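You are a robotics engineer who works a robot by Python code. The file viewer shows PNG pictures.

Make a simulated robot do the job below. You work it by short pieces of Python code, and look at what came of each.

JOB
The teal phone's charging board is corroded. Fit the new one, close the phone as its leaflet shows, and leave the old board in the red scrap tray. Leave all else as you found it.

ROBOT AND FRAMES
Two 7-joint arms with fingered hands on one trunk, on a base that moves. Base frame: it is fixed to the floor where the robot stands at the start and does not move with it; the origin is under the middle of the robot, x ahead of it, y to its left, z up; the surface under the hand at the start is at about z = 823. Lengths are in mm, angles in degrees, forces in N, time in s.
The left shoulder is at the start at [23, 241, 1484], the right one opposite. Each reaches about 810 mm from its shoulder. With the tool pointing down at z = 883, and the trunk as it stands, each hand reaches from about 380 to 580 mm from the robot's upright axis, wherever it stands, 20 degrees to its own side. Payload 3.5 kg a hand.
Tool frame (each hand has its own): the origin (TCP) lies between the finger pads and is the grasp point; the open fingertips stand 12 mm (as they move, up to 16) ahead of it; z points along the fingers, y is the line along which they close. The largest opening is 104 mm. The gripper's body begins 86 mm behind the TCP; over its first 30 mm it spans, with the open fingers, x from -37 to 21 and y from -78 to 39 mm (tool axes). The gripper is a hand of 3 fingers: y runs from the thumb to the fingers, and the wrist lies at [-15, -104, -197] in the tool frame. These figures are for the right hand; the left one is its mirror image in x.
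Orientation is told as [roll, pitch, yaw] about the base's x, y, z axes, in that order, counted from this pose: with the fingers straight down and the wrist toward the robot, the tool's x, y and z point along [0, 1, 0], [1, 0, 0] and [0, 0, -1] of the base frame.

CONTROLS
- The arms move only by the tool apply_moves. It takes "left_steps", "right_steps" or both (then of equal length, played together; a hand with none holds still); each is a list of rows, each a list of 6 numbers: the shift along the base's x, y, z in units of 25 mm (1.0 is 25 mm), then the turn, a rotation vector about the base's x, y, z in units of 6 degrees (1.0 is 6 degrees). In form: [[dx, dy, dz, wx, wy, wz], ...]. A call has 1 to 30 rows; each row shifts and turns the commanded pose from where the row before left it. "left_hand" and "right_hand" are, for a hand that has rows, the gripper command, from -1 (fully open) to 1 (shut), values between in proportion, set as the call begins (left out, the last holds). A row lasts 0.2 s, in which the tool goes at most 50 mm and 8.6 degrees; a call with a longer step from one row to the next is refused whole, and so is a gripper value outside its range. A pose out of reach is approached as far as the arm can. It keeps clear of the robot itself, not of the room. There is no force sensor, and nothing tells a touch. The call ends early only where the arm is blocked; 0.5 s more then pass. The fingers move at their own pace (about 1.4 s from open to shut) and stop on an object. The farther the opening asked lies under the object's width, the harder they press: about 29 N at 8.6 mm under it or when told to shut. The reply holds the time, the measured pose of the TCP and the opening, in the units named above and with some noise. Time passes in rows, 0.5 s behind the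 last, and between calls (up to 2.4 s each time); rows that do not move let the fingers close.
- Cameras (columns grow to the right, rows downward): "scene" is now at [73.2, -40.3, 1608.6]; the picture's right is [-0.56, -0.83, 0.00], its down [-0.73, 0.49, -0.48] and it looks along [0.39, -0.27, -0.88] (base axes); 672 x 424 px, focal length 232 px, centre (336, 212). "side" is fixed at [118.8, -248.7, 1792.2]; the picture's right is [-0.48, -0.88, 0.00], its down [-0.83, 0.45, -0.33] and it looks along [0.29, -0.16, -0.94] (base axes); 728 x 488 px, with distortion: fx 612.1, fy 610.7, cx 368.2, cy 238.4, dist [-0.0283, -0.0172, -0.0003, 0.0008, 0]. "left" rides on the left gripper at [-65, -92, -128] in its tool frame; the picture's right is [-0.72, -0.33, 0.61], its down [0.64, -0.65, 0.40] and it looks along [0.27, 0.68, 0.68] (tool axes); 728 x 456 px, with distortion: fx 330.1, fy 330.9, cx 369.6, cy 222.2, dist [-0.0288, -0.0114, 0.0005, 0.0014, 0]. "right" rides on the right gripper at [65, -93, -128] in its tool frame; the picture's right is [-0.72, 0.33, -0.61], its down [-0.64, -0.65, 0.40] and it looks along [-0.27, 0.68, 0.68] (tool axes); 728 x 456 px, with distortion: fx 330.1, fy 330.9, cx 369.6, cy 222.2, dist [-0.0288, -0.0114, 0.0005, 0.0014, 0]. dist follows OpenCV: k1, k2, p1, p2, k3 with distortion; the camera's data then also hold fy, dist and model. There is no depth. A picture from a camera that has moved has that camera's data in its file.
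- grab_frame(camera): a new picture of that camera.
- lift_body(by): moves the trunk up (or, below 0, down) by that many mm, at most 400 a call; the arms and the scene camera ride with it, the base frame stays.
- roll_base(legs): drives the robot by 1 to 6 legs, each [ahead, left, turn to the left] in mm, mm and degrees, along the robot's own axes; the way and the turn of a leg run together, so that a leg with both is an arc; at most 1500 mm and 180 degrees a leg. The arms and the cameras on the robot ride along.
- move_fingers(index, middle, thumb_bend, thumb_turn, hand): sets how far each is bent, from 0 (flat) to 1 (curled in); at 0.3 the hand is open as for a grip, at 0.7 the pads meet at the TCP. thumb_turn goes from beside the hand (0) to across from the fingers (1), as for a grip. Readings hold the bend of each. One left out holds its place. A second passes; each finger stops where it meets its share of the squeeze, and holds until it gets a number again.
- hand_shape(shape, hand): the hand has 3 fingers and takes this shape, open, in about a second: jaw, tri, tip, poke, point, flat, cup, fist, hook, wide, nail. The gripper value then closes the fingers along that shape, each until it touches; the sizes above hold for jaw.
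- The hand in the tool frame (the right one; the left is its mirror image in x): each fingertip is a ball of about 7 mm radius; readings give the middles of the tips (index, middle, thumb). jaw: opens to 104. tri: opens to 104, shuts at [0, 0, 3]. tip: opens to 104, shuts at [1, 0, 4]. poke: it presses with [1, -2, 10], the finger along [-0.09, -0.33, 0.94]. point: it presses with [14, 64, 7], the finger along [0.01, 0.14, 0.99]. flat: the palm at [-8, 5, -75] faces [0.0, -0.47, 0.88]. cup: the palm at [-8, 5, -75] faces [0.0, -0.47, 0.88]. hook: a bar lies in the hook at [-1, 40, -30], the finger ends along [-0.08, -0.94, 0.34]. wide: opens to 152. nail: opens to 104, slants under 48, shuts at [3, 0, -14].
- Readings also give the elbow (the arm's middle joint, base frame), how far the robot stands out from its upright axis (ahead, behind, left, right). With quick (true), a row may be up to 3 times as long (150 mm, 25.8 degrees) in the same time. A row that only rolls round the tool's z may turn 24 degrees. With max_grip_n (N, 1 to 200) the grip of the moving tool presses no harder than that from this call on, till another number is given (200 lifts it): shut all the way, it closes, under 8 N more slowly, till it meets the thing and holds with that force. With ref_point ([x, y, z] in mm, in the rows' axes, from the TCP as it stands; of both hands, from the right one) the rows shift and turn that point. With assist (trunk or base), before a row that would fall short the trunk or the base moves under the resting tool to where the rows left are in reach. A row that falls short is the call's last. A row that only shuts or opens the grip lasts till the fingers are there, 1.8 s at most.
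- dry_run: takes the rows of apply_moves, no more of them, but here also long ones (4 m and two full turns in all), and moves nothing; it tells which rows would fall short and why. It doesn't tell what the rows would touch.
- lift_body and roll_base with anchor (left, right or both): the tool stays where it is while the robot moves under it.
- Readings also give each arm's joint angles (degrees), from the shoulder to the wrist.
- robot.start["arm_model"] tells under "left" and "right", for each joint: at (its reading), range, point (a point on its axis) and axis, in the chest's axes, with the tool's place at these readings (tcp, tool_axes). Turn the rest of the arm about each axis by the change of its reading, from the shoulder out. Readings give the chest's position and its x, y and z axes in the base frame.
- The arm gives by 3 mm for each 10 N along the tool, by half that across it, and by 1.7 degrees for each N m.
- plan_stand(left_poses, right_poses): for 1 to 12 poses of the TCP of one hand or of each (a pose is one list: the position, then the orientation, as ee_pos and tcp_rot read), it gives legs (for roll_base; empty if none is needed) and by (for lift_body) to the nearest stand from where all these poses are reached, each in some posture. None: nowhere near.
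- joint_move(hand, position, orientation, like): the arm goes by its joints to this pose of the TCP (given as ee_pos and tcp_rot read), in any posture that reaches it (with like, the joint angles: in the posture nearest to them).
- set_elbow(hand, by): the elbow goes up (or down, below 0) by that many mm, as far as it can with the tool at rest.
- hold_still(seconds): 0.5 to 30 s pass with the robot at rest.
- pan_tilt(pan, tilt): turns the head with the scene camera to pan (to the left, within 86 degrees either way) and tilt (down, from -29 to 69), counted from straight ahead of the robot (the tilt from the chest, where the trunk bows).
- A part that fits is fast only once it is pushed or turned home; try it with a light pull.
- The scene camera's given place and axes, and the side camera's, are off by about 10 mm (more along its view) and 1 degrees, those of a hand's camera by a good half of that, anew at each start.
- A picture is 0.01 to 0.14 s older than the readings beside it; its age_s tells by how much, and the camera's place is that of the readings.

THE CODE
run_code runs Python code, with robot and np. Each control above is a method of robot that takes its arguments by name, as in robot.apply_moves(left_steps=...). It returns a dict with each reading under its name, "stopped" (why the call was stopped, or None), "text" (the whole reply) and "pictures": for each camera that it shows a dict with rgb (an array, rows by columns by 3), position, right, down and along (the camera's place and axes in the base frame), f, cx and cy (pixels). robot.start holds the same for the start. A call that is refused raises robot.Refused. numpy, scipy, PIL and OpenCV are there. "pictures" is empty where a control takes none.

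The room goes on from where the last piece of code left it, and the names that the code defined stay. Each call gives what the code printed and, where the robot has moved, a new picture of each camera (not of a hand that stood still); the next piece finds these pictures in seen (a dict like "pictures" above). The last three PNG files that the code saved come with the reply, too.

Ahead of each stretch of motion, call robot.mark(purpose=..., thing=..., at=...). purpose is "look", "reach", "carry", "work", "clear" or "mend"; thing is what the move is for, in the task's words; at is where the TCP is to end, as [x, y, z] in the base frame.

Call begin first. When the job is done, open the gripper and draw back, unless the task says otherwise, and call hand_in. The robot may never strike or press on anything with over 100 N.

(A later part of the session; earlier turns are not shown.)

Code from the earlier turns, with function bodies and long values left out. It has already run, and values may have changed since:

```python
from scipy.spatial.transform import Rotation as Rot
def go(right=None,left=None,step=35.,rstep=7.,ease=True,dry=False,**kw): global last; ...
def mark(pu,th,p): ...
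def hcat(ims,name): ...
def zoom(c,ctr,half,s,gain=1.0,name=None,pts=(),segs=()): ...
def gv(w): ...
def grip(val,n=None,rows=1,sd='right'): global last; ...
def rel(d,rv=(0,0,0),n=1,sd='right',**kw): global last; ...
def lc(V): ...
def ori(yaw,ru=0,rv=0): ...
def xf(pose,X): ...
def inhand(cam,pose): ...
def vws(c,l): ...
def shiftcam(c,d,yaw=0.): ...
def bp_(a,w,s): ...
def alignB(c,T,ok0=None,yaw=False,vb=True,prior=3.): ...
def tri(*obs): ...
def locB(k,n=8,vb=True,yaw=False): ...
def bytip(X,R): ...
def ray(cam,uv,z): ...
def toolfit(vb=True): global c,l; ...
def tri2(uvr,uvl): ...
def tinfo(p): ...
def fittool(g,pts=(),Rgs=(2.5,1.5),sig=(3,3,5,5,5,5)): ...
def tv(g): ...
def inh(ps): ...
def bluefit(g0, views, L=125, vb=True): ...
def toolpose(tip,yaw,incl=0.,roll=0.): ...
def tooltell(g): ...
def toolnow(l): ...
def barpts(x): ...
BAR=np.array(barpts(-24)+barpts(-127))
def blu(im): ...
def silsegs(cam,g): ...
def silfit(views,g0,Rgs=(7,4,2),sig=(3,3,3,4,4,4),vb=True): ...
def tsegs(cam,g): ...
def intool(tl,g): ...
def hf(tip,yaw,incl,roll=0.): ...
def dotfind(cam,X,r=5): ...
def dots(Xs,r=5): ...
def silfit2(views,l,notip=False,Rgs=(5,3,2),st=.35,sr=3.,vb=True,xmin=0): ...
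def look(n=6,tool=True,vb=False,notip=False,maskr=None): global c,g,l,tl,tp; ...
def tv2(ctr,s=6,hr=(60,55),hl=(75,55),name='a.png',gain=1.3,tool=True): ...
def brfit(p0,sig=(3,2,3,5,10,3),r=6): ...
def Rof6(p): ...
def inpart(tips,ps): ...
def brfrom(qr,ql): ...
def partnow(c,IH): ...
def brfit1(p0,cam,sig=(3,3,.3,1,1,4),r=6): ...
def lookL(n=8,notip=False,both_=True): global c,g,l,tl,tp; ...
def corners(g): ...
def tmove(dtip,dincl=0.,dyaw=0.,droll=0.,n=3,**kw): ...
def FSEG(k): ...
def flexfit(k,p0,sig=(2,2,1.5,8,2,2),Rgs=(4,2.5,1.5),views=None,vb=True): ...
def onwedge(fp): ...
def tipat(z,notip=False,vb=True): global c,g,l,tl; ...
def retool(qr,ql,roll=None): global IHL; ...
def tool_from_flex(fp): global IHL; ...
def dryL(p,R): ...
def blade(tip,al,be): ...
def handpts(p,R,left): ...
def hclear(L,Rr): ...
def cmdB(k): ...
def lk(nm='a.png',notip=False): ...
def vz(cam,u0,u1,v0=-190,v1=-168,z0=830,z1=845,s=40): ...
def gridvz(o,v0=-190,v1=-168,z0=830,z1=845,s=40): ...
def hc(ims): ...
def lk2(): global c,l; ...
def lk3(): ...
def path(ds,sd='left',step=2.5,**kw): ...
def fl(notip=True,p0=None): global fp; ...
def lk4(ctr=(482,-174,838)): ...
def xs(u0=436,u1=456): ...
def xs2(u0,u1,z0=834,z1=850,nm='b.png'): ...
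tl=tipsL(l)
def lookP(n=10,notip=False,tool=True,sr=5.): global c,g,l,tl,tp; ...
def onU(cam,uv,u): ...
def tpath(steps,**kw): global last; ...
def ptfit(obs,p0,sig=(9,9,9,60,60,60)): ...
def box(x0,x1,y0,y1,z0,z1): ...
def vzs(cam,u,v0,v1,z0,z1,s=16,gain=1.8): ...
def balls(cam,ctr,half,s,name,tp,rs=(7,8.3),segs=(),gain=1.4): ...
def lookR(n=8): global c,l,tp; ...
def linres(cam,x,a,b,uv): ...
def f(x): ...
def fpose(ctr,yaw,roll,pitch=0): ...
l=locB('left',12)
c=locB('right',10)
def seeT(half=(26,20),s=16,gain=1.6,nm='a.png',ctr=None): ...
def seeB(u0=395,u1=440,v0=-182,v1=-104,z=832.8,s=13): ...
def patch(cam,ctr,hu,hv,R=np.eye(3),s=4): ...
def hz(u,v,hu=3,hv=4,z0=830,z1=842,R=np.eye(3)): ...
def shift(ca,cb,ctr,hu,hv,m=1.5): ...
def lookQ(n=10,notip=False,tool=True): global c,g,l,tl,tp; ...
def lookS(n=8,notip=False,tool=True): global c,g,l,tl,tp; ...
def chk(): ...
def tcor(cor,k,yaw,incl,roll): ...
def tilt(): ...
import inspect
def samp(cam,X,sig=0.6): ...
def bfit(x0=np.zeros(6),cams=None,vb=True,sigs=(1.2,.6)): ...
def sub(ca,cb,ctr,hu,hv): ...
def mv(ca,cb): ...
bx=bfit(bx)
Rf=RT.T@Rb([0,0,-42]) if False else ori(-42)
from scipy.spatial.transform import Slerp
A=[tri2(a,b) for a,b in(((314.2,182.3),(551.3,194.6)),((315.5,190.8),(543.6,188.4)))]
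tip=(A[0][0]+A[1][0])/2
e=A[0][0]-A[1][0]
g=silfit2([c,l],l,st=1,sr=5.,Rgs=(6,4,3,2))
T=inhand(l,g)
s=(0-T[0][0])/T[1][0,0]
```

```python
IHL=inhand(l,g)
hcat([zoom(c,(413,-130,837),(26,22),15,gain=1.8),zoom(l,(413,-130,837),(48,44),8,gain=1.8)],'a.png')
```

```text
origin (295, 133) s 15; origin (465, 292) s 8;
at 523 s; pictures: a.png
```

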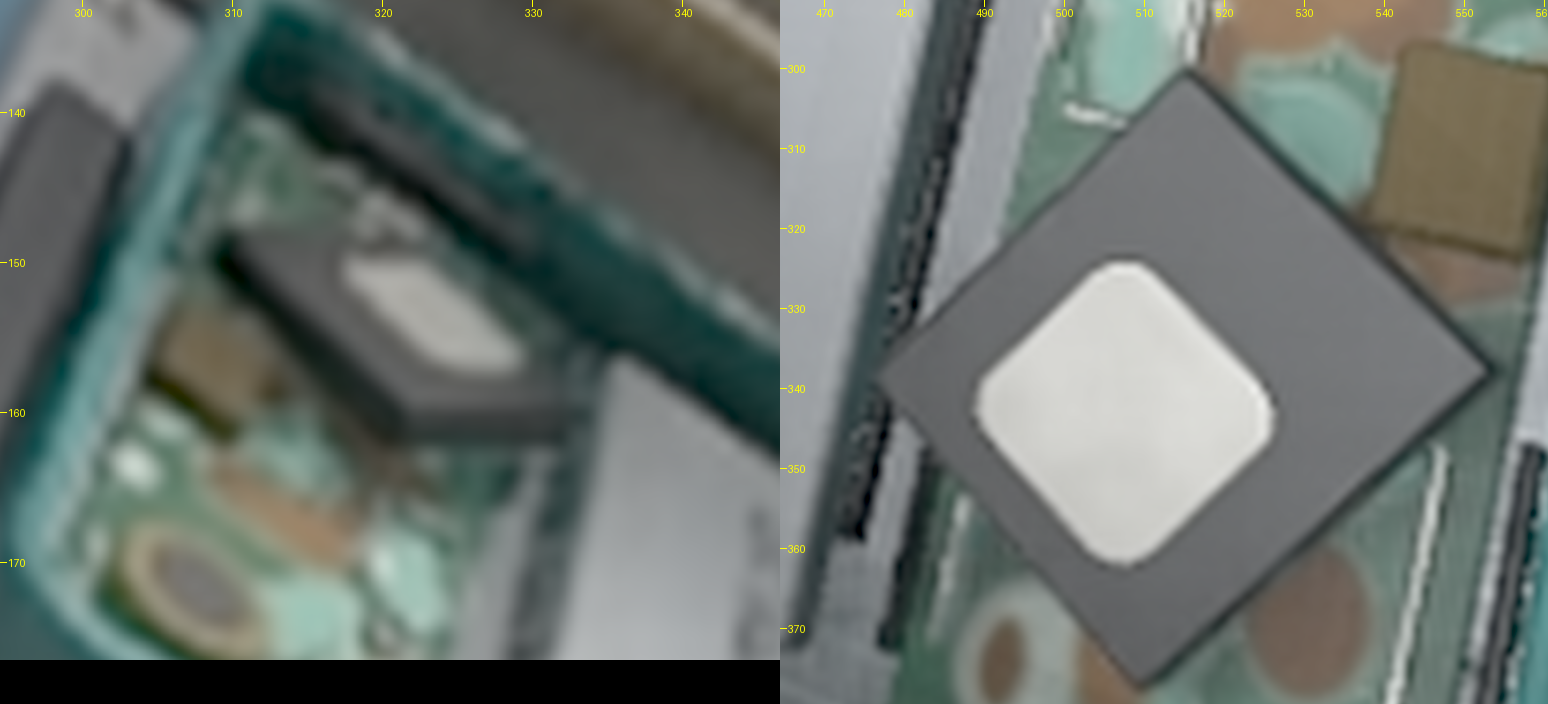

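```python
SPK=[tri2(a,b) for a,b in(((309.7,148.2),(553.5,337.7)),((321.8,159.8),(515.4,299.8)),((333.0,159.8),(476.5,337.8)))]
for s in SPK: print(s)
print(np.linalg.norm(SPK[0][0]-SPK[1][0]),np.linalg.norm(SPK[2][0]-SPK[1][0]), 'fourth',SPK[0][0]+SPK[2][0]-SPK[1][0], ray(l,(509.3,377.6),836))
```

```text
(array([ 399.85, -132.99,  837.46]), [0.3, 0.3])
(array([ 413.56, -142.73,  840.3 ]), [0.15, 0.15])
(array([ 425.48, -125.33,  838.07]), [0.37, 0.37])
17.06218522270471 21.208475442671617 fourth [ 411.77 -115.59  835.22] [ 411.59 -115.37  836.  ]
at 523 s; pictures: none, as the robot has not moved
```

```python
w0=(cmdB('left')[0]+[0,0,12],cmdB('left')[1]); w1=hf((425,-160,855),25,22,0); w2=hf((425.0,-137.5,842),2,45,0)
w2=(w2[0]-[-1,0.5,1.8],w2[1]); print(w2[0].round(1),hclear(w2,cmdB('right')))
mark('work','old charging board (prise its far edge up)',w2[0])
go(left=[w0,w1,w2],step=12,rstep=5,max_grip_n=20)
lookS(); print(corners(g).round(2)); seeT(); print(inhand(l,g)[0].round(1)); bx=bfit(bx)
```

```text
[ 484.1 -138.   906.8] (np.float64(44.0), (np.int64(1), np.int64(1)), array([ 452., -172.,  932.]), array([ 446., -266.,  927.]))
left t 526.4 bench [ 484.31 -138.46  907.7 ] [ 44.     6.2  -97.08] w 2.5 tips [[-6.4, 5.7, 4.1], [10.4, 5.3, 3.8], [0.2, -9.6, 2.5]] bend [0.7, 0.7, 0.67, 1.0] stop None []
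R [ 438.88 -288.24  878.59] idx [ 436.62 -287.64  875.34] th [ 432.5  -299.86  917.83] | L [ 485.24 -138.46  908.15] -cmd [ 1.18 -0.47  1.31] model [ 427.19 -138.73  841.51]
sil n [42, 60] med 0.15 x [ 0.05  1.5  -0.5  -0.85 -1.17 -7.91] tool tip [ 426.22 -127.14  843.16] yaw -8.6 incl 43.2 roll -6.2
[[ 426.05 -130.67  842.78]
 [ 426.39 -123.61  843.54]]
origin (311, 138) s 16; origin (498, 155) s 16; [-88.3   3.1   5.3]
board d [-0.12 -0.2   0.14] yaw,roll,pitch [-1.3  1.  -1.1] rms 0.74
corners NL,FL,FR,NR [[400.1, -108.2, 833.2], [424.1, -108.8, 833.7], [422.5, -178.8, 832.5], [398.5, -178.2, 832.0]] far edge mid [[ 423.5 -137.8  833.2]]
at 526 s; pictures: scene, left, side, a.png
```

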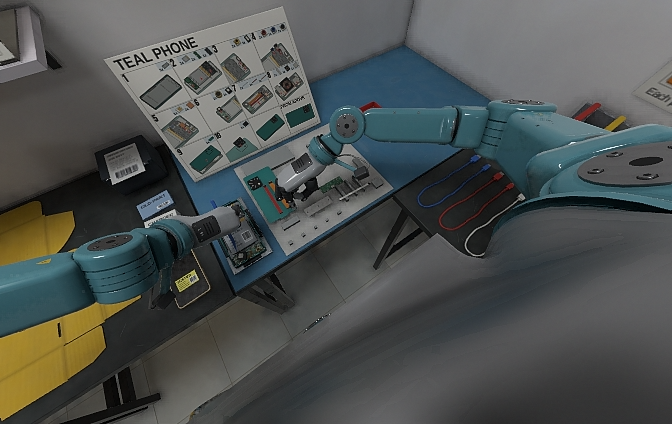

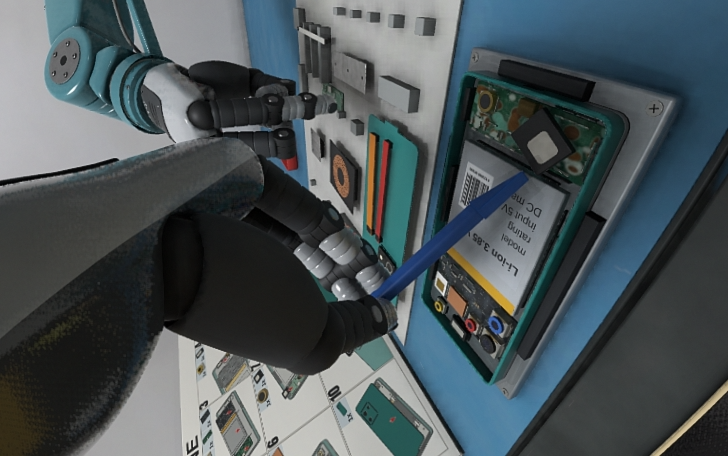

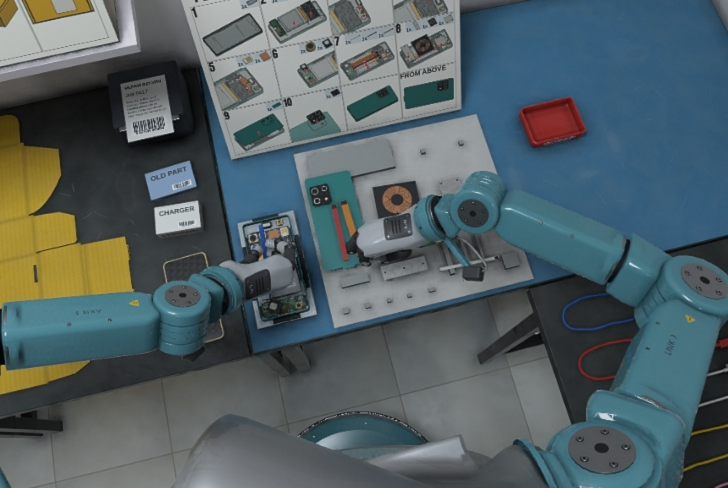

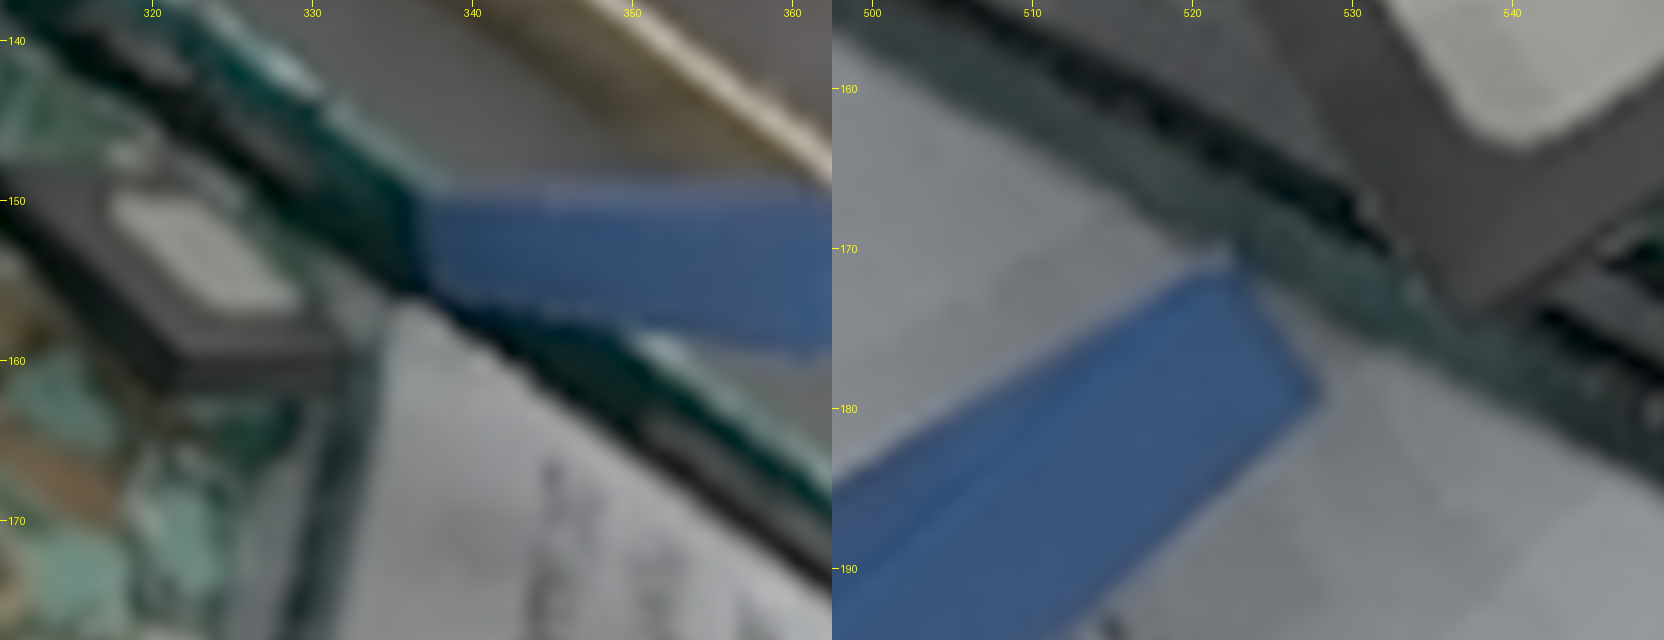

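```python
src=inspect.getsource(silfit2).replace("def silfit2(views,l,notip=False,Rgs=(5,3,2),st=.35,sr=3.,vb=True,xmin=0):","def silfit2(views,l,notip=False,Rgs=(5,3,2),st=.35,sr=3.,vb=True,xmin=0,sro=6.):").replace("x[3]/1.","x[3]/sro")
exec(src)
A=[tri2(a,b) for a,b in(((336.2,149.5),(528.2,179.0)),((337.3,155.6),(521.8,170.3)))]; print(A)
tip=(A[0][0]+A[1][0])/2; e=A[0][0]-A[1][0]; print(tip,np.linalg.norm(e))
IH0=IHL
for ro in(-6,10,25,40):
    IHL=inhand(l,toolpose(tip,g and -8.6 if False else -8.6,43.2,ro)); gg=silfit2([c,l],l,st=.7,sr=5.,Rgs=(4,3,2))
hcat([zoom(l,(370,310),(50,55),7,gain=1.8),zoom(c,cmdB('left')[0],(50,55),7,gain=1.8)],'a.png')
```

```text
[(array([ 423.16, -121.21,  847.23]), [1.27, 1.27]), (array([ 424.58, -127.64,  844.99]), [0.67, 0.67])]
[ 423.87 -124.42  846.11] 6.960782830085077
sil n [41, 60] med 0.16 x [  0.35   2.75  -3.51 -13.13   0.19   0.23] tool tip [ 426.05 -126.66  842.97] yaw -8.4 incl 43.4 roll -13.6
sil n [41, 60] med 0.16 x [  0.37   2.6   -4.11 -27.69   0.4    0.29] tool tip [ 426.15 -126.82  842.83] yaw -8.2 incl 43.6 roll -12.5
sil n [11, 56] med 0.16 x [  0.34   2.1   -0.15 -23.13   2.19   0.48] tool tip [ 425.39 -126.88  843.9 ] yaw -7.2 incl 45.2 roll 2.0
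sil n [8, 47] med 0.46 x [  0.05   2.61  -0.21 -11.97   1.28  -0.64] tool tip [ 424.49 -126.37  845.24] yaw -8.3 incl 44.6 roll 19.7
origin (320, 255) s 7; origin (380, 98) s 7;
at 526 s; pictures: a.png
```

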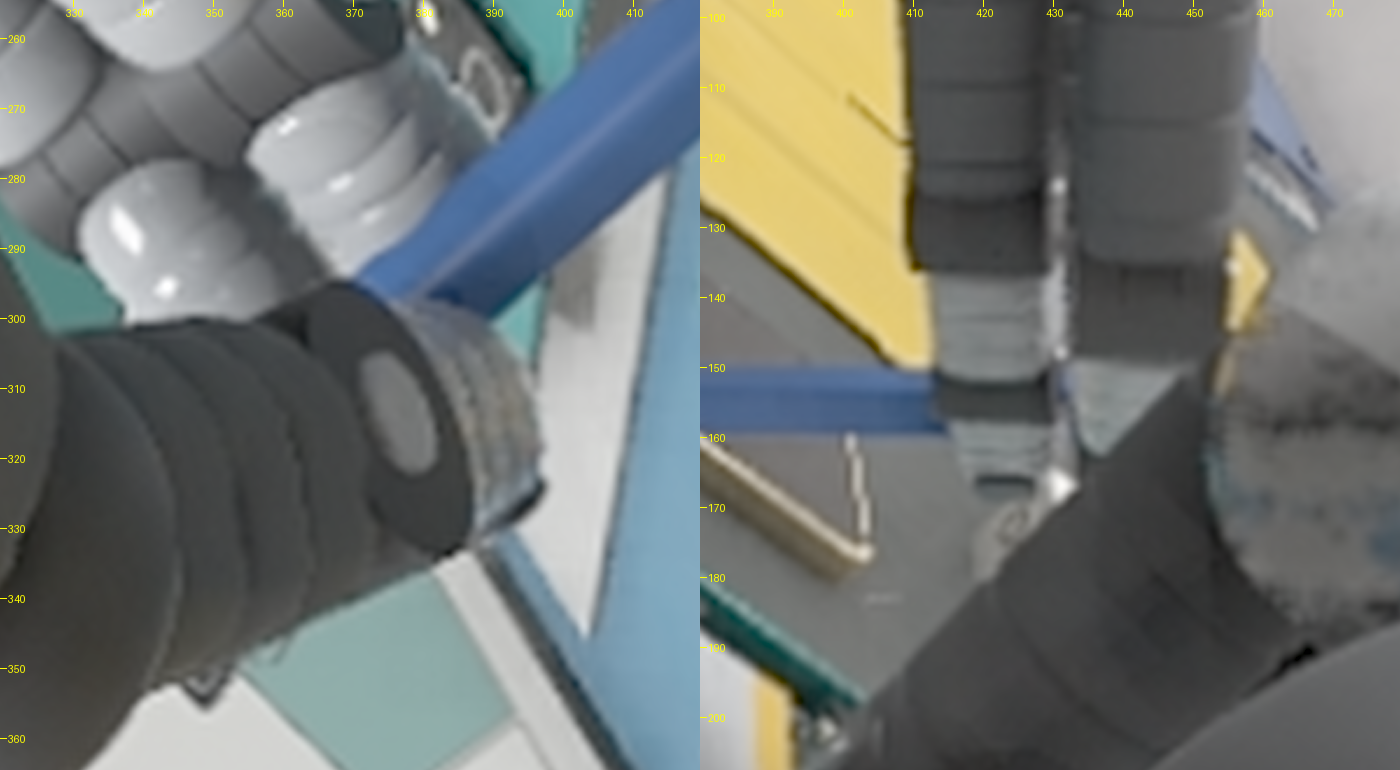

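```python
IHL=IH0; ax0=xf(toolpose((426.1,-126.8,843),-8.4,43.4,-10),[(0,0,3.5),(-90,0,3.5)])
res={}
for ro in(45,65,85):
    P=toolpose((0,0,0),-8.4,43.4,ro); P[:3]=ax0[0]-xf(P,[(0,0,3.5)])[0]
    IHL=inhand(l,P); res[ro]=silfit2([c,l],l,st=.7,sr=5.,Rgs=(5,4,3,2),sro=10.)
gg=res[65]
def tsegs(g):
    Wd=xf(g,[(0,3.55,0),(0,-3.55,0),(-24,3.55,0),(-24,-3.55,0),(-24,3.55,7),(-24,-3.55,7),(-90,3.55,0),(-90,-3.55,0),(-90,3.55,7),(-90,-3.55,7)])
    return [(Wd[a],Wd[b]) for a,b in((0,1),(0,2),(1,3),(0,4),(1,5),(4,5),(2,6),(3,7),(4,8),(5,9))]
ctr=xf(gg,[(-15,0,3)])[0]
hcat([zoom(c,ctr,(36,26),11,gain=1.8,segs=tsegs(gg)),zoom(l,ctr,(40,30),10,gain=1.8,segs=tsegs(gg))],'a.png')
hcat([zoom(c,ctr,(36,26),11,gain=1.8),zoom(l,ctr,(40,30),10,gain=1.8)],'b.png')
```

```text
sil n [45, 46] med 0.22 x [ 0.35  0.13 -1.13 18.38 -1.    0.22] tool tip [ 423.65 -129.97  844.51] yaw -9.3 incl 42.6 roll 40.8
sil n [44, 44] med 0.17 x [-0.82 -0.3  -1.04 20.63 -0.75  0.58] tool tip [ 423.58 -130.43  846.24] yaw -9.2 incl 42.7 roll 47.1
sil n [47, 44] med 0.24 x [-0.5  -0.72 -0.91  1.55 -0.72  0.85] tool tip [ 423.2  -130.28  846.19] yaw -9.3 incl 42.5 roll 47.3
origin (317, 128) s 11; origin (452, 166) s 10; origin (317, 128) s 11; origin (452, 166) s 10;
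at 526 s; pictures: a.png, b.png
```

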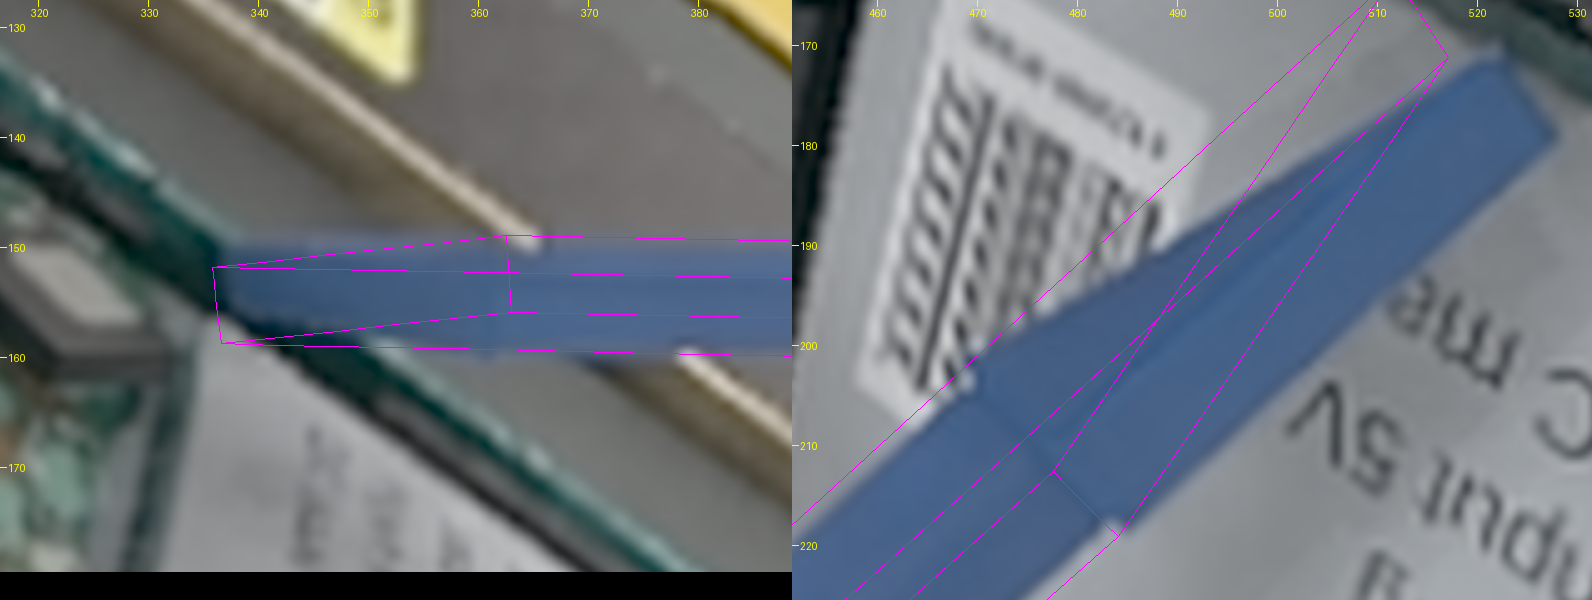

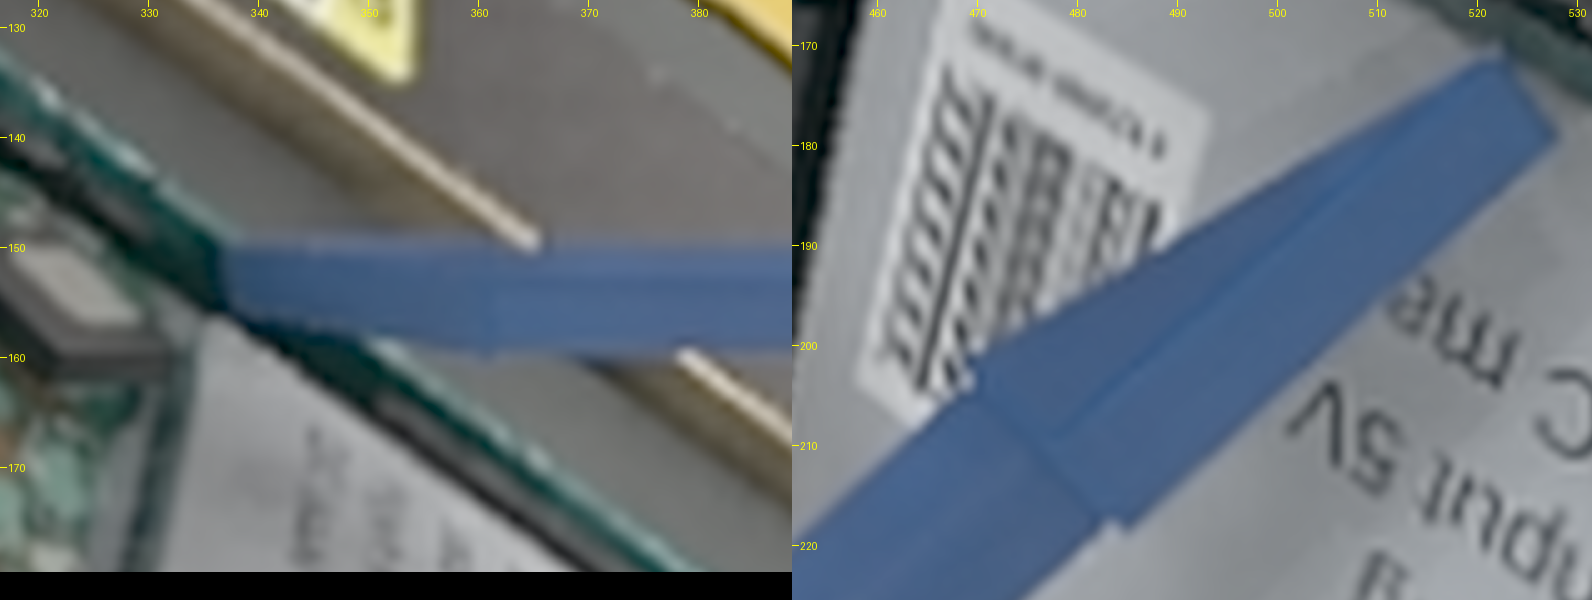

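```python
for ro in(-65,-85,-105):
    P=toolpose((0,0,0),-8.4,43.4,ro); P[:3]=ax0[0]-xf(P,[(0,0,3.5)])[0]+[-1,-1,1]
    IHL=inhand(l,P); res[ro]=silfit2([c,l],l,st=1,sr=5.,Rgs=(6,5,4,3,2),sro=10.)
gg=res[-85]; T=inhand(l,gg); print(T[0].round(1),T[1].round(2), (T[0]+T[1]@[-88,0,3.5]).round(1))
ctr=xf(gg,[(-15,0,3)])[0]
hcat([zoom(c,ctr,(36,26),11,gain=1.8,segs=tsegs(gg)),zoom(l,ctr,(40,30),10,gain=1.8,segs=tsegs(gg))],'a.png')
```

```text
sil n [44, 60] med 0.15 x [ -0.35   0.65  -1.27 -33.96  -0.16   0.47] tool tip [ 424.38 -124.3   845.78] yaw -8.1 incl 43.8 roll -45.5
sil n [44, 60] med 0.16 x [ -0.35   1.02  -0.96 -14.41  -0.24   0.46] tool tip [ 424.38 -124.31  845.79] yaw -8.1 incl 43.9 roll -45.4
sil n [44, 60] med 0.17 x [-0.37  1.28 -0.56  5.11 -0.32  0.42] tool tip [ 424.37 -124.31  845.81] yaw -8.1 incl 43.9 roll -45.3
[-88.3   0.2   2.1] [[-1.   -0.01  0.06]
 [ 0.06 -0.07  1.  ]
 [-0.    1.    0.07]] [-0.2 -1.8  2.6]
origin (316, 129) s 11; origin (453, 166) s 10;
at 526 s; pictures: a.png
```

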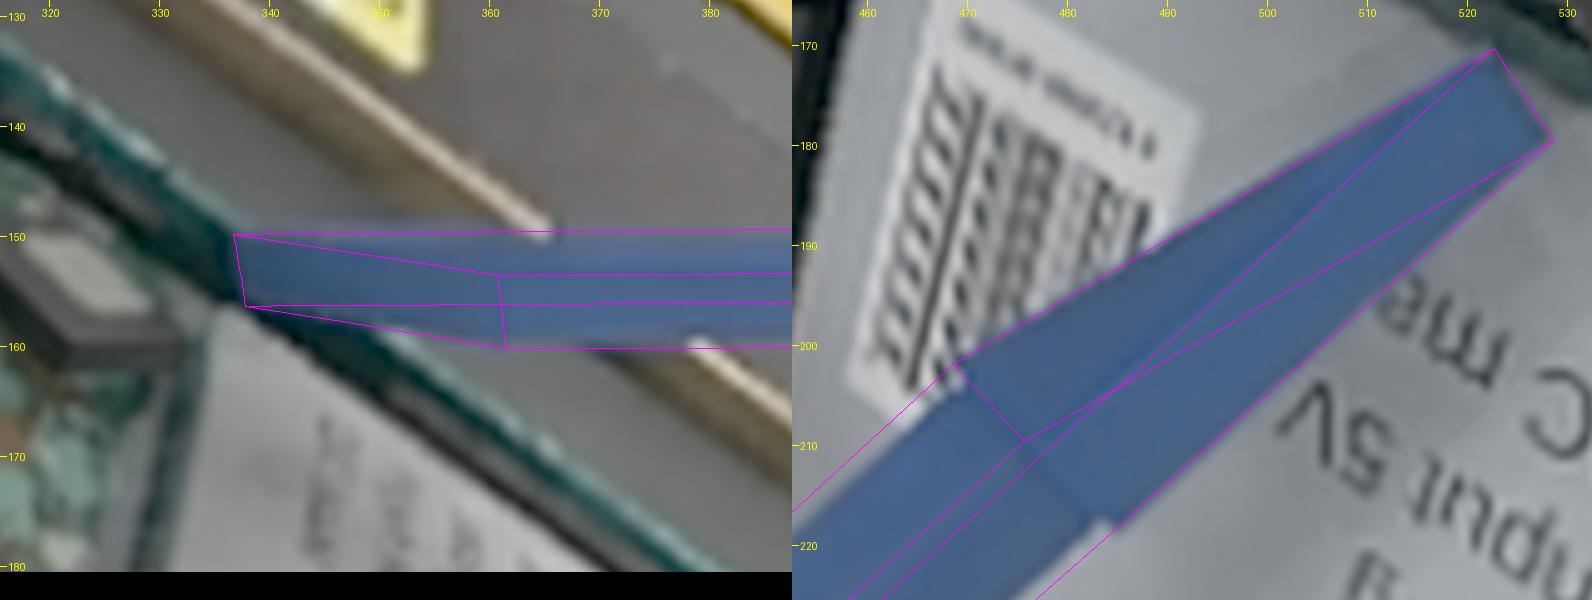

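```python
g=gg; IHL=inhand(l,g)
Rf=ori(-39); pT=np.array([479,-130.0,851.0])
print((pT+Rf@IHL[0]).round(1),(pT+Rf@(IHL[0]+IHL[1]@[-127,0,3.5])).round(1))
p0,Rn=cmdB('left'); sl=Slerp([0,1],Rot.from_matrix([Rn,Rf]))
mark('mend','pry tool (roll its blade flat again)',pT)
go(left=[(np.array([484,-135,893.]),sl(.4).as_matrix()),(pT+[0,0,5],Rf),(pT,Rf)],step=12,rstep=6,max_grip_n=20)
lookS(); print(xf(g,[(0,0,3.5),(-20,0,3.5),(-127,0,3.5)]).round(1),inhand(l,g)[0].round(1)); print(tl)
```

```text
[ 423.6 -198.7  848.9] [500.1 -97.3 848.4]
left t 529.6 bench [ 479.03 -132.2   850.6 ] [  0.1    0.1  -39.08] w 3.1 tips [[-7.6, 6.0, 3.8], [10.4, 5.3, 3.5], [0.2, -9.6, 2.5]] bend [0.7, 0.7, 0.67, 1.0] stop None []
R [ 438.89 -288.11  878.62] idx [ 436.62 -287.51  875.37] th [ 432.51 -299.73  917.86] | L [ 478.96 -130.67  851.27] -cmd [-0.04 -0.67  0.27] model [ 423.56 -199.36  849.06]
sil n [63, 59] med 0.19 x [ 0.18 -0.08  0.02 -5.03  2.1  -0.2 ] tool tip [ 420.83 -197.4   850.18] yaw 52.5 incl -0.5 roll -80.9
[[ 423.6 -199.5  849.6]
 [ 435.8 -183.6  849.5]
 [ 500.9  -98.8  848.5]] [-88.4  -3.1   1. ]
[[ 478.84 -140.35  847.46]
 [ 489.63 -125.92  847.77]
 [ 471.63 -124.47  848.77]]
at 530 s; pictures: scene, left, side
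```

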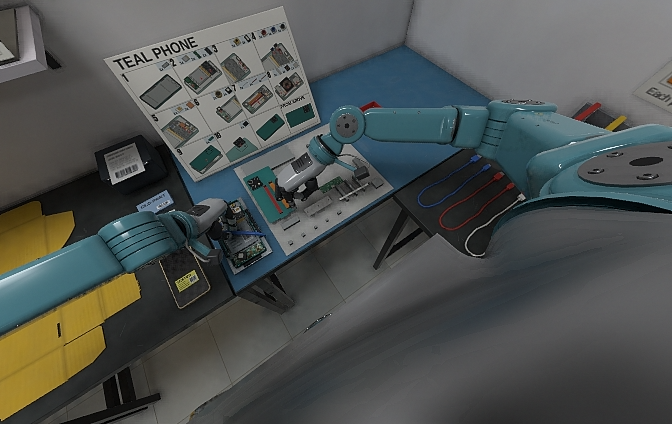

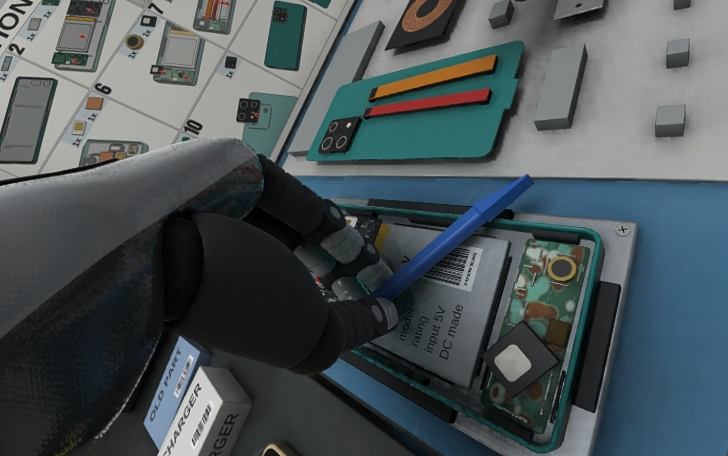

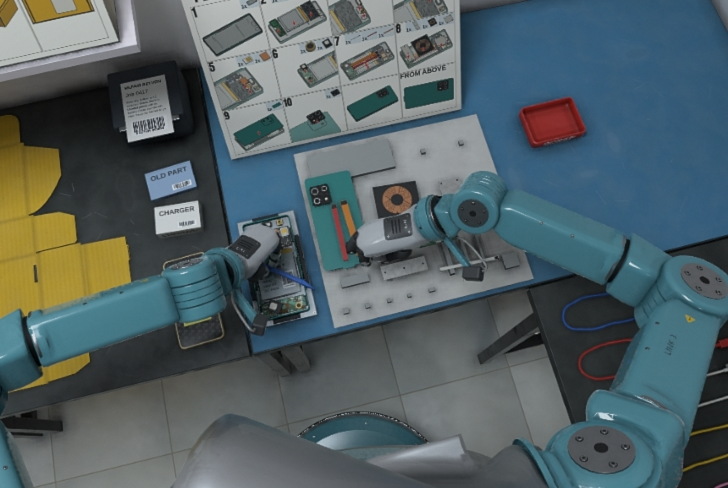

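```python
IHL=inhand(l,g); GT=g.copy()
yh=Rf[:,1]
rel((0.5,1.5,-3.7),sd='left',n=2)
grip(gv(15),7,rows=3,sd='left')
path([(0,0,13.5),yh*14.5],step=6)
lookS(tool=False); GT[:3]+=[0.5,1.5,-4.8]; IHL=inhand(l,GT); g=silfit2([c,l],l,st=1,sr=5.,Rgs=(6,4,3,2),sro=10); print(xf(g,[(0,0,3.5),(-88,0,3.5),(-127,0,3.5)]).round(1)); print(tl)
T=inhand(l,g); print('axis in hand',(T[0]+T[1]@[-88,0,3.5]).round(1))
ctr=xf(g,[(-15,0,3)])[0]
hcat([zoom(c,ctr,(36,26),11,gain=1.8,segs=tsegs(g)),zoom(l,ctr,(40,30),10,gain=1.8,segs=tsegs(g))],'a.png')
```

```text
left t 530.4 bench [ 478.78 -128.13  847.3 ] [  0.2    0.1  -39.18] w 2.5 tips [[-7.1, 8.1, 3.5], [11.5, 6.0, 2.8], [-0.9, -10.1, 1.8]] bend [0.7, 0.7, 0.67, 1.0] stop None []
left t 532.0 bench [ 478.85 -128.    847.5 ] [  0.2    0.1  -39.08] w 15.2 tips [[-5.5, 13.6, 4.2], [10.9, 14.1, 4.0], [-1.7, -15.3, 2.4]] bend [0.64, 0.64, 0.64, 1.0] stop None []
left t 533.4 bench [ 489.29 -138.9   860.9 ] [  0.2    0.2  -39.08] w 15.2 tips [[-5.5, 13.6, 4.2], [10.9, 14.1, 4.0], [-1.7, -15.3, 2.4]] bend [0.64, 0.64, 0.64, 1.0] stop None []
R [ 438.97 -288.33  878.32] idx [ 436.7  -287.73  875.06] th [ 432.62 -299.94  917.56] | L [ 490.25 -138.11  860.09] -cmd [-0.52 -0.49 -0.71] model [ 432.04 -204.77  859.  ]
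sil n [49, 81] med 0.22 x [-0.16  0.19 -0.44 10.71 -1.63  0.29] tool tip [ 423.09 -197.13  843.95] yaw 54.1 incl -0.1 roll -88.4
[[ 425.9 -199.2  844.1]
 [ 477.6 -127.9  843.9]
 [ 500.5  -96.4  843.8]]
[[ 497.34 -150.95  855.86]
 [ 508.07 -138.53  856.07]
 [ 477.3  -129.78  857.71]]
axis in hand [ -0.1 -16.2  16.2]
origin (302, 171) s 11; origin (485, 202) s 10;
at 533 s; pictures: scene, left, side, a.png
```

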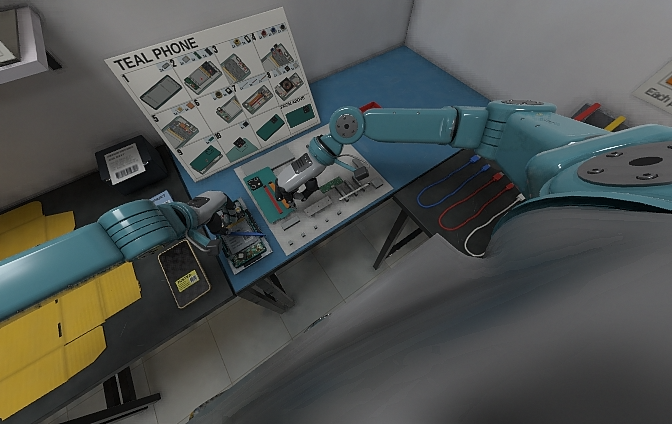

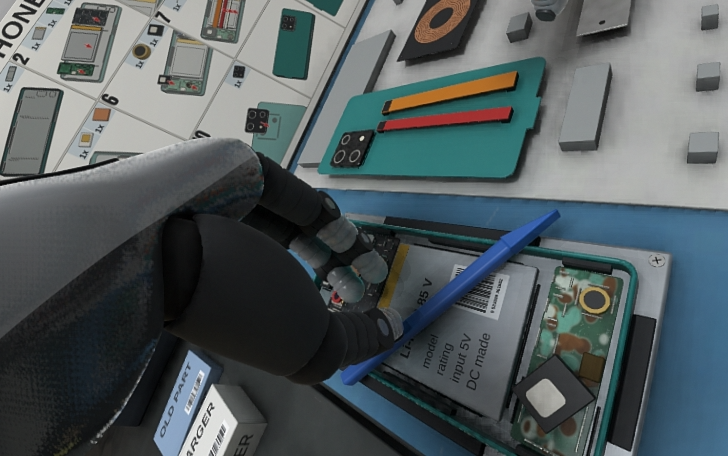

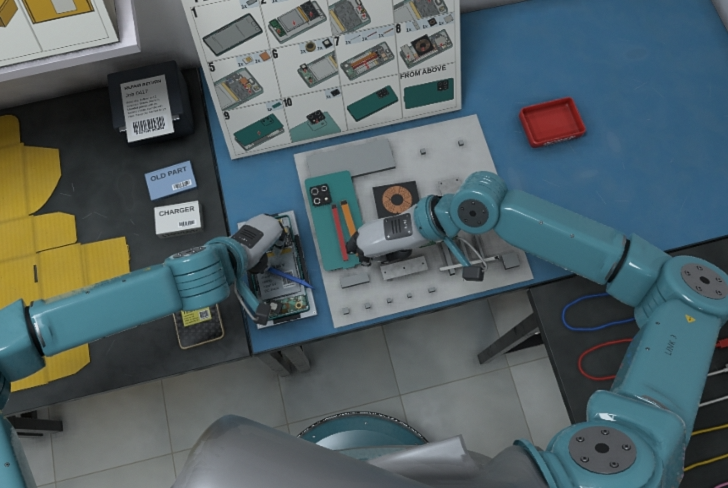

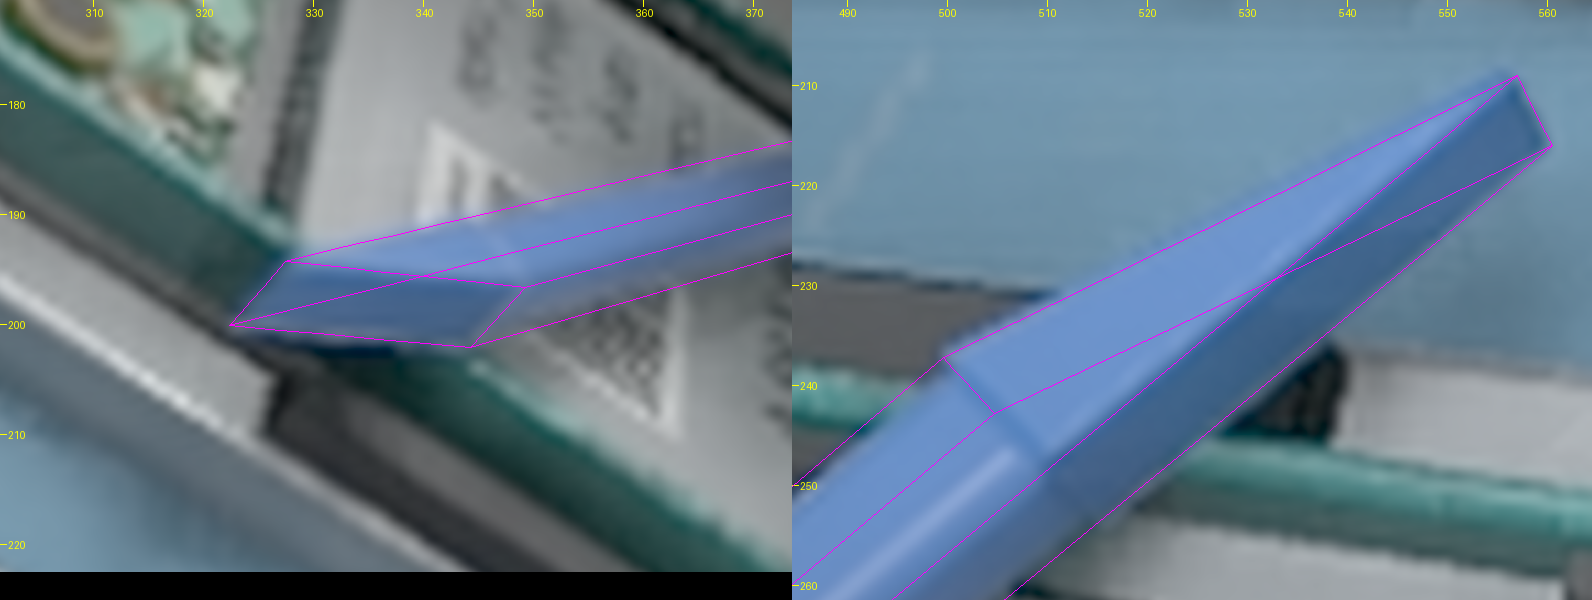

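```python
GT=g.copy()
path([(0,0,-3.5),-yh*4+[0,0,.8],-yh*4,-yh*4.5+[0,0,-.5],(0,0,4)],step=2.0)
lookS(tool=False); ax=xf(GT,[(0,0,3.5)])[0]-yh*6.5; P=toolpose((0,0,0),54,0,0); P[:3]=ax-[0,0,3.5]
IHL=inhand(l,P); g=silfit2([c,l],l,st=1.5,sr=5.,Rgs=(6,5,4,3,2),sro=10); print(xf(g,[(0,0,3.5),(-88,0,3.5),(-127,0,3.5)]).round(1)); print(tl)
T=inhand(l,g); print('axis in hand',(T[0]+T[1]@[-88,0,3.5]).round(1))
ctr=xf(g,[(-15,0,3)])[0]
hcat([zoom(c,ctr,(36,26),11,gain=1.8,segs=tsegs(g)),zoom(l,ctr,(40,30),10,gain=1.8,segs=tsegs(g))],'a.png')
```

```text
left t 535.8 bench [ 481.36 -130.44  863.2 ] [  0.2    0.1  -39.08] w 13.3 tips [[-5.5, 13.6, 4.2], [10.9, 14.1, 4.0], [0.2, -16.4, 2.2]] bend [0.64, 0.64, 0.65, 1.0] stop None []
R [ 438.88 -288.11  878.65] idx [ 436.62 -287.51  875.39] th [ 432.5  -299.73  917.89] | L [ 480.93 -130.14  862.11] -cmd [-0.12 -0.38  0.51] model [ 411.99 -187.91  847.45]
sil n [73, 56] med 0.25 x [  0.57   5.9    0.68 -24.91  -0.05   0.24] tool tip [ 424.44 -198.4   841.55] yaw 54.2 incl 0.0 roll -24.9
[[ 425.6 -199.3  844.7]
 [ 477.1 -127.8  844.7]
 [ 499.9  -96.2  844.7]]
[[ 488.01 -142.99  857.91]
 [ 498.75 -130.58  858.11]
 [ 468.34 -119.64  859.91]]
axis in hand [-0.7 -4.4 17.4]
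origin (302, 172) s 11; origin (470, 185) s 10;
at 536 s; pictures: scene, left, side, a.png
```

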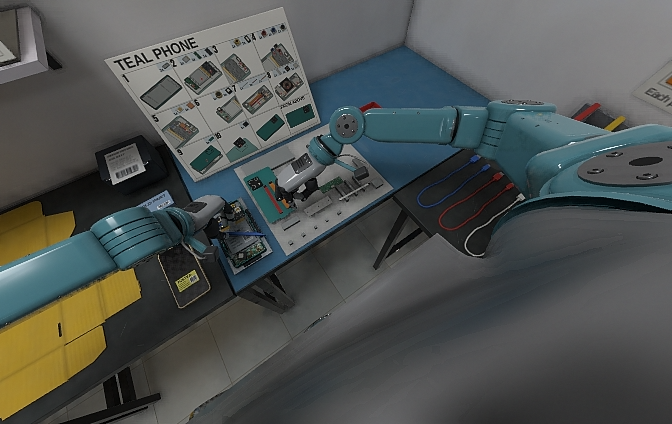

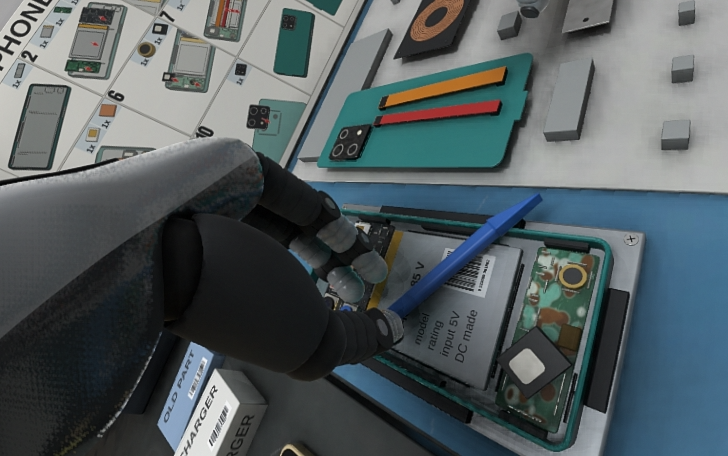

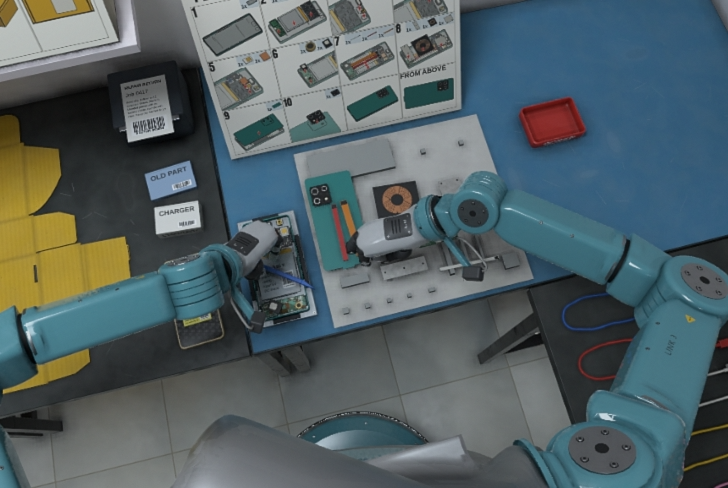

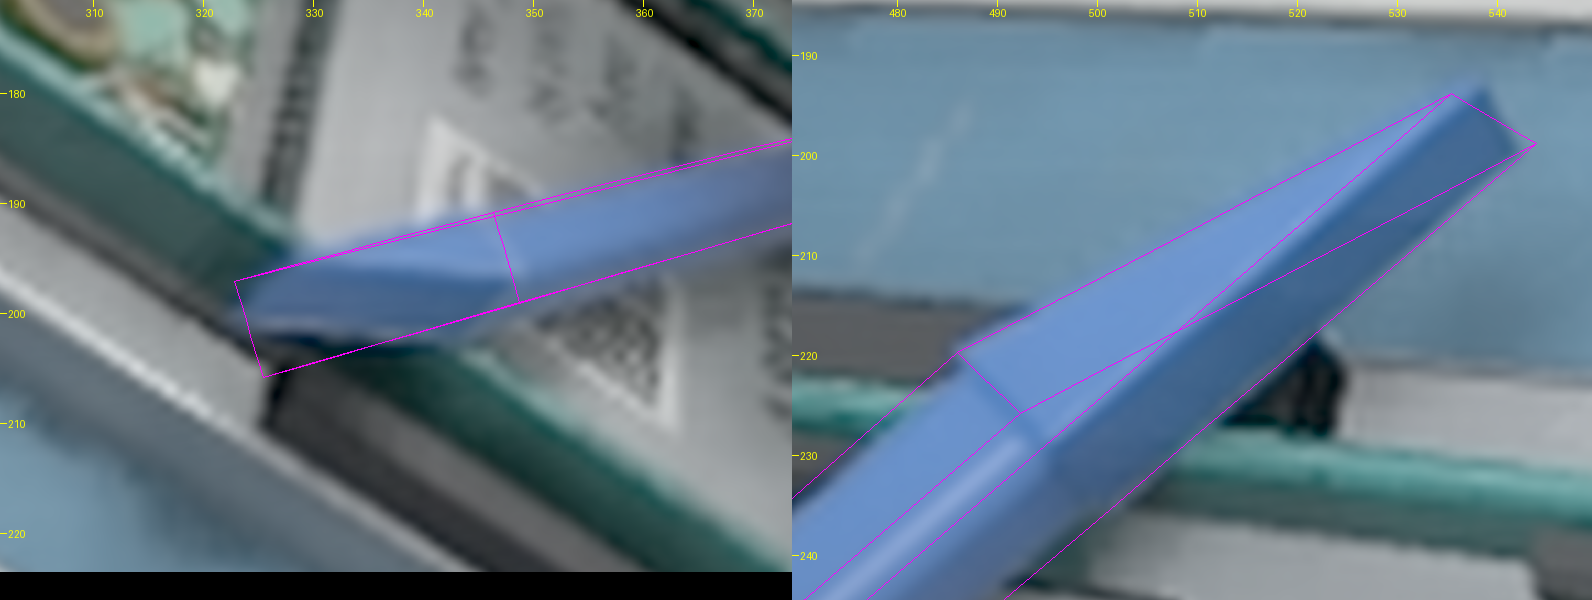

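```python
path([yh*13.2+[0,0,-.5],(0,0,-6.2)],step=4.0)
lookS(tool=False); print(tl)
path([-yh*4+[0,0,.8],-yh*4,-yh*4.5+[0,0,-.5]],step=2.0)
lookS(tool=False); print(tl)
ctr=xf(GT,[(-15,0,3)])[0]
hcat([zoom(c,ctr,(36,26),11,gain=1.8,segs=tsegs(GT)),zoom(l,ctr,(40,30),10,gain=1.8,segs=tsegs(GT))],'a.png')
```

```text
left t 537.0 bench [ 490.96 -138.97  859.5 ] [  0.2    0.   -39.08] w 13.3 tips [[-5.5, 13.6, 4.2], [10.9, 14.1, 4.0], [1.5, -15.9, 3.6]] bend [0.64, 0.64, 0.65, 1.0] stop None []
R [ 438.44 -288.02  879.  ] idx [ 436.18 -287.42  875.74] th [ 432.03 -299.63  918.23] | L [ 490.77 -138.41  859.26] -cmd [-0.54 -0.34  4.36] model [ 430.67 -203.37  837.82]
[[ 497.84 -151.27  855.06]
 [ 508.58 -138.86  855.24]
 [ 479.38 -127.21  855.65]]
left t 538.7 bench [ 479.99 -131.12  855.5 ] [  0.2    0.1  -39.18] w 13.5 tips [[-5.5, 13.6, 4.2], [10.9, 14.1, 4.0], [-0.5, -16.4, 2.9]] bend [0.64, 0.64, 0.65, 1.0] stop None []
R [ 438.89 -288.15  878.65] idx [ 436.63 -287.54  875.4 ] th [ 432.51 -299.76  917.89] | L [ 480.16 -130.26  855.1 ] -cmd [-1.44 -0.06 -0.1 ] model [ 420.11 -195.21  833.5 ]
[[ 487.24 -143.1   850.89]
 [ 497.98 -130.7   851.1 ]
 [ 467.13 -120.29  852.2 ]]
origin (302, 172) s 11; origin (463, 179) s 10;
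at 539 s; pictures: scene, left, side, a.png
```

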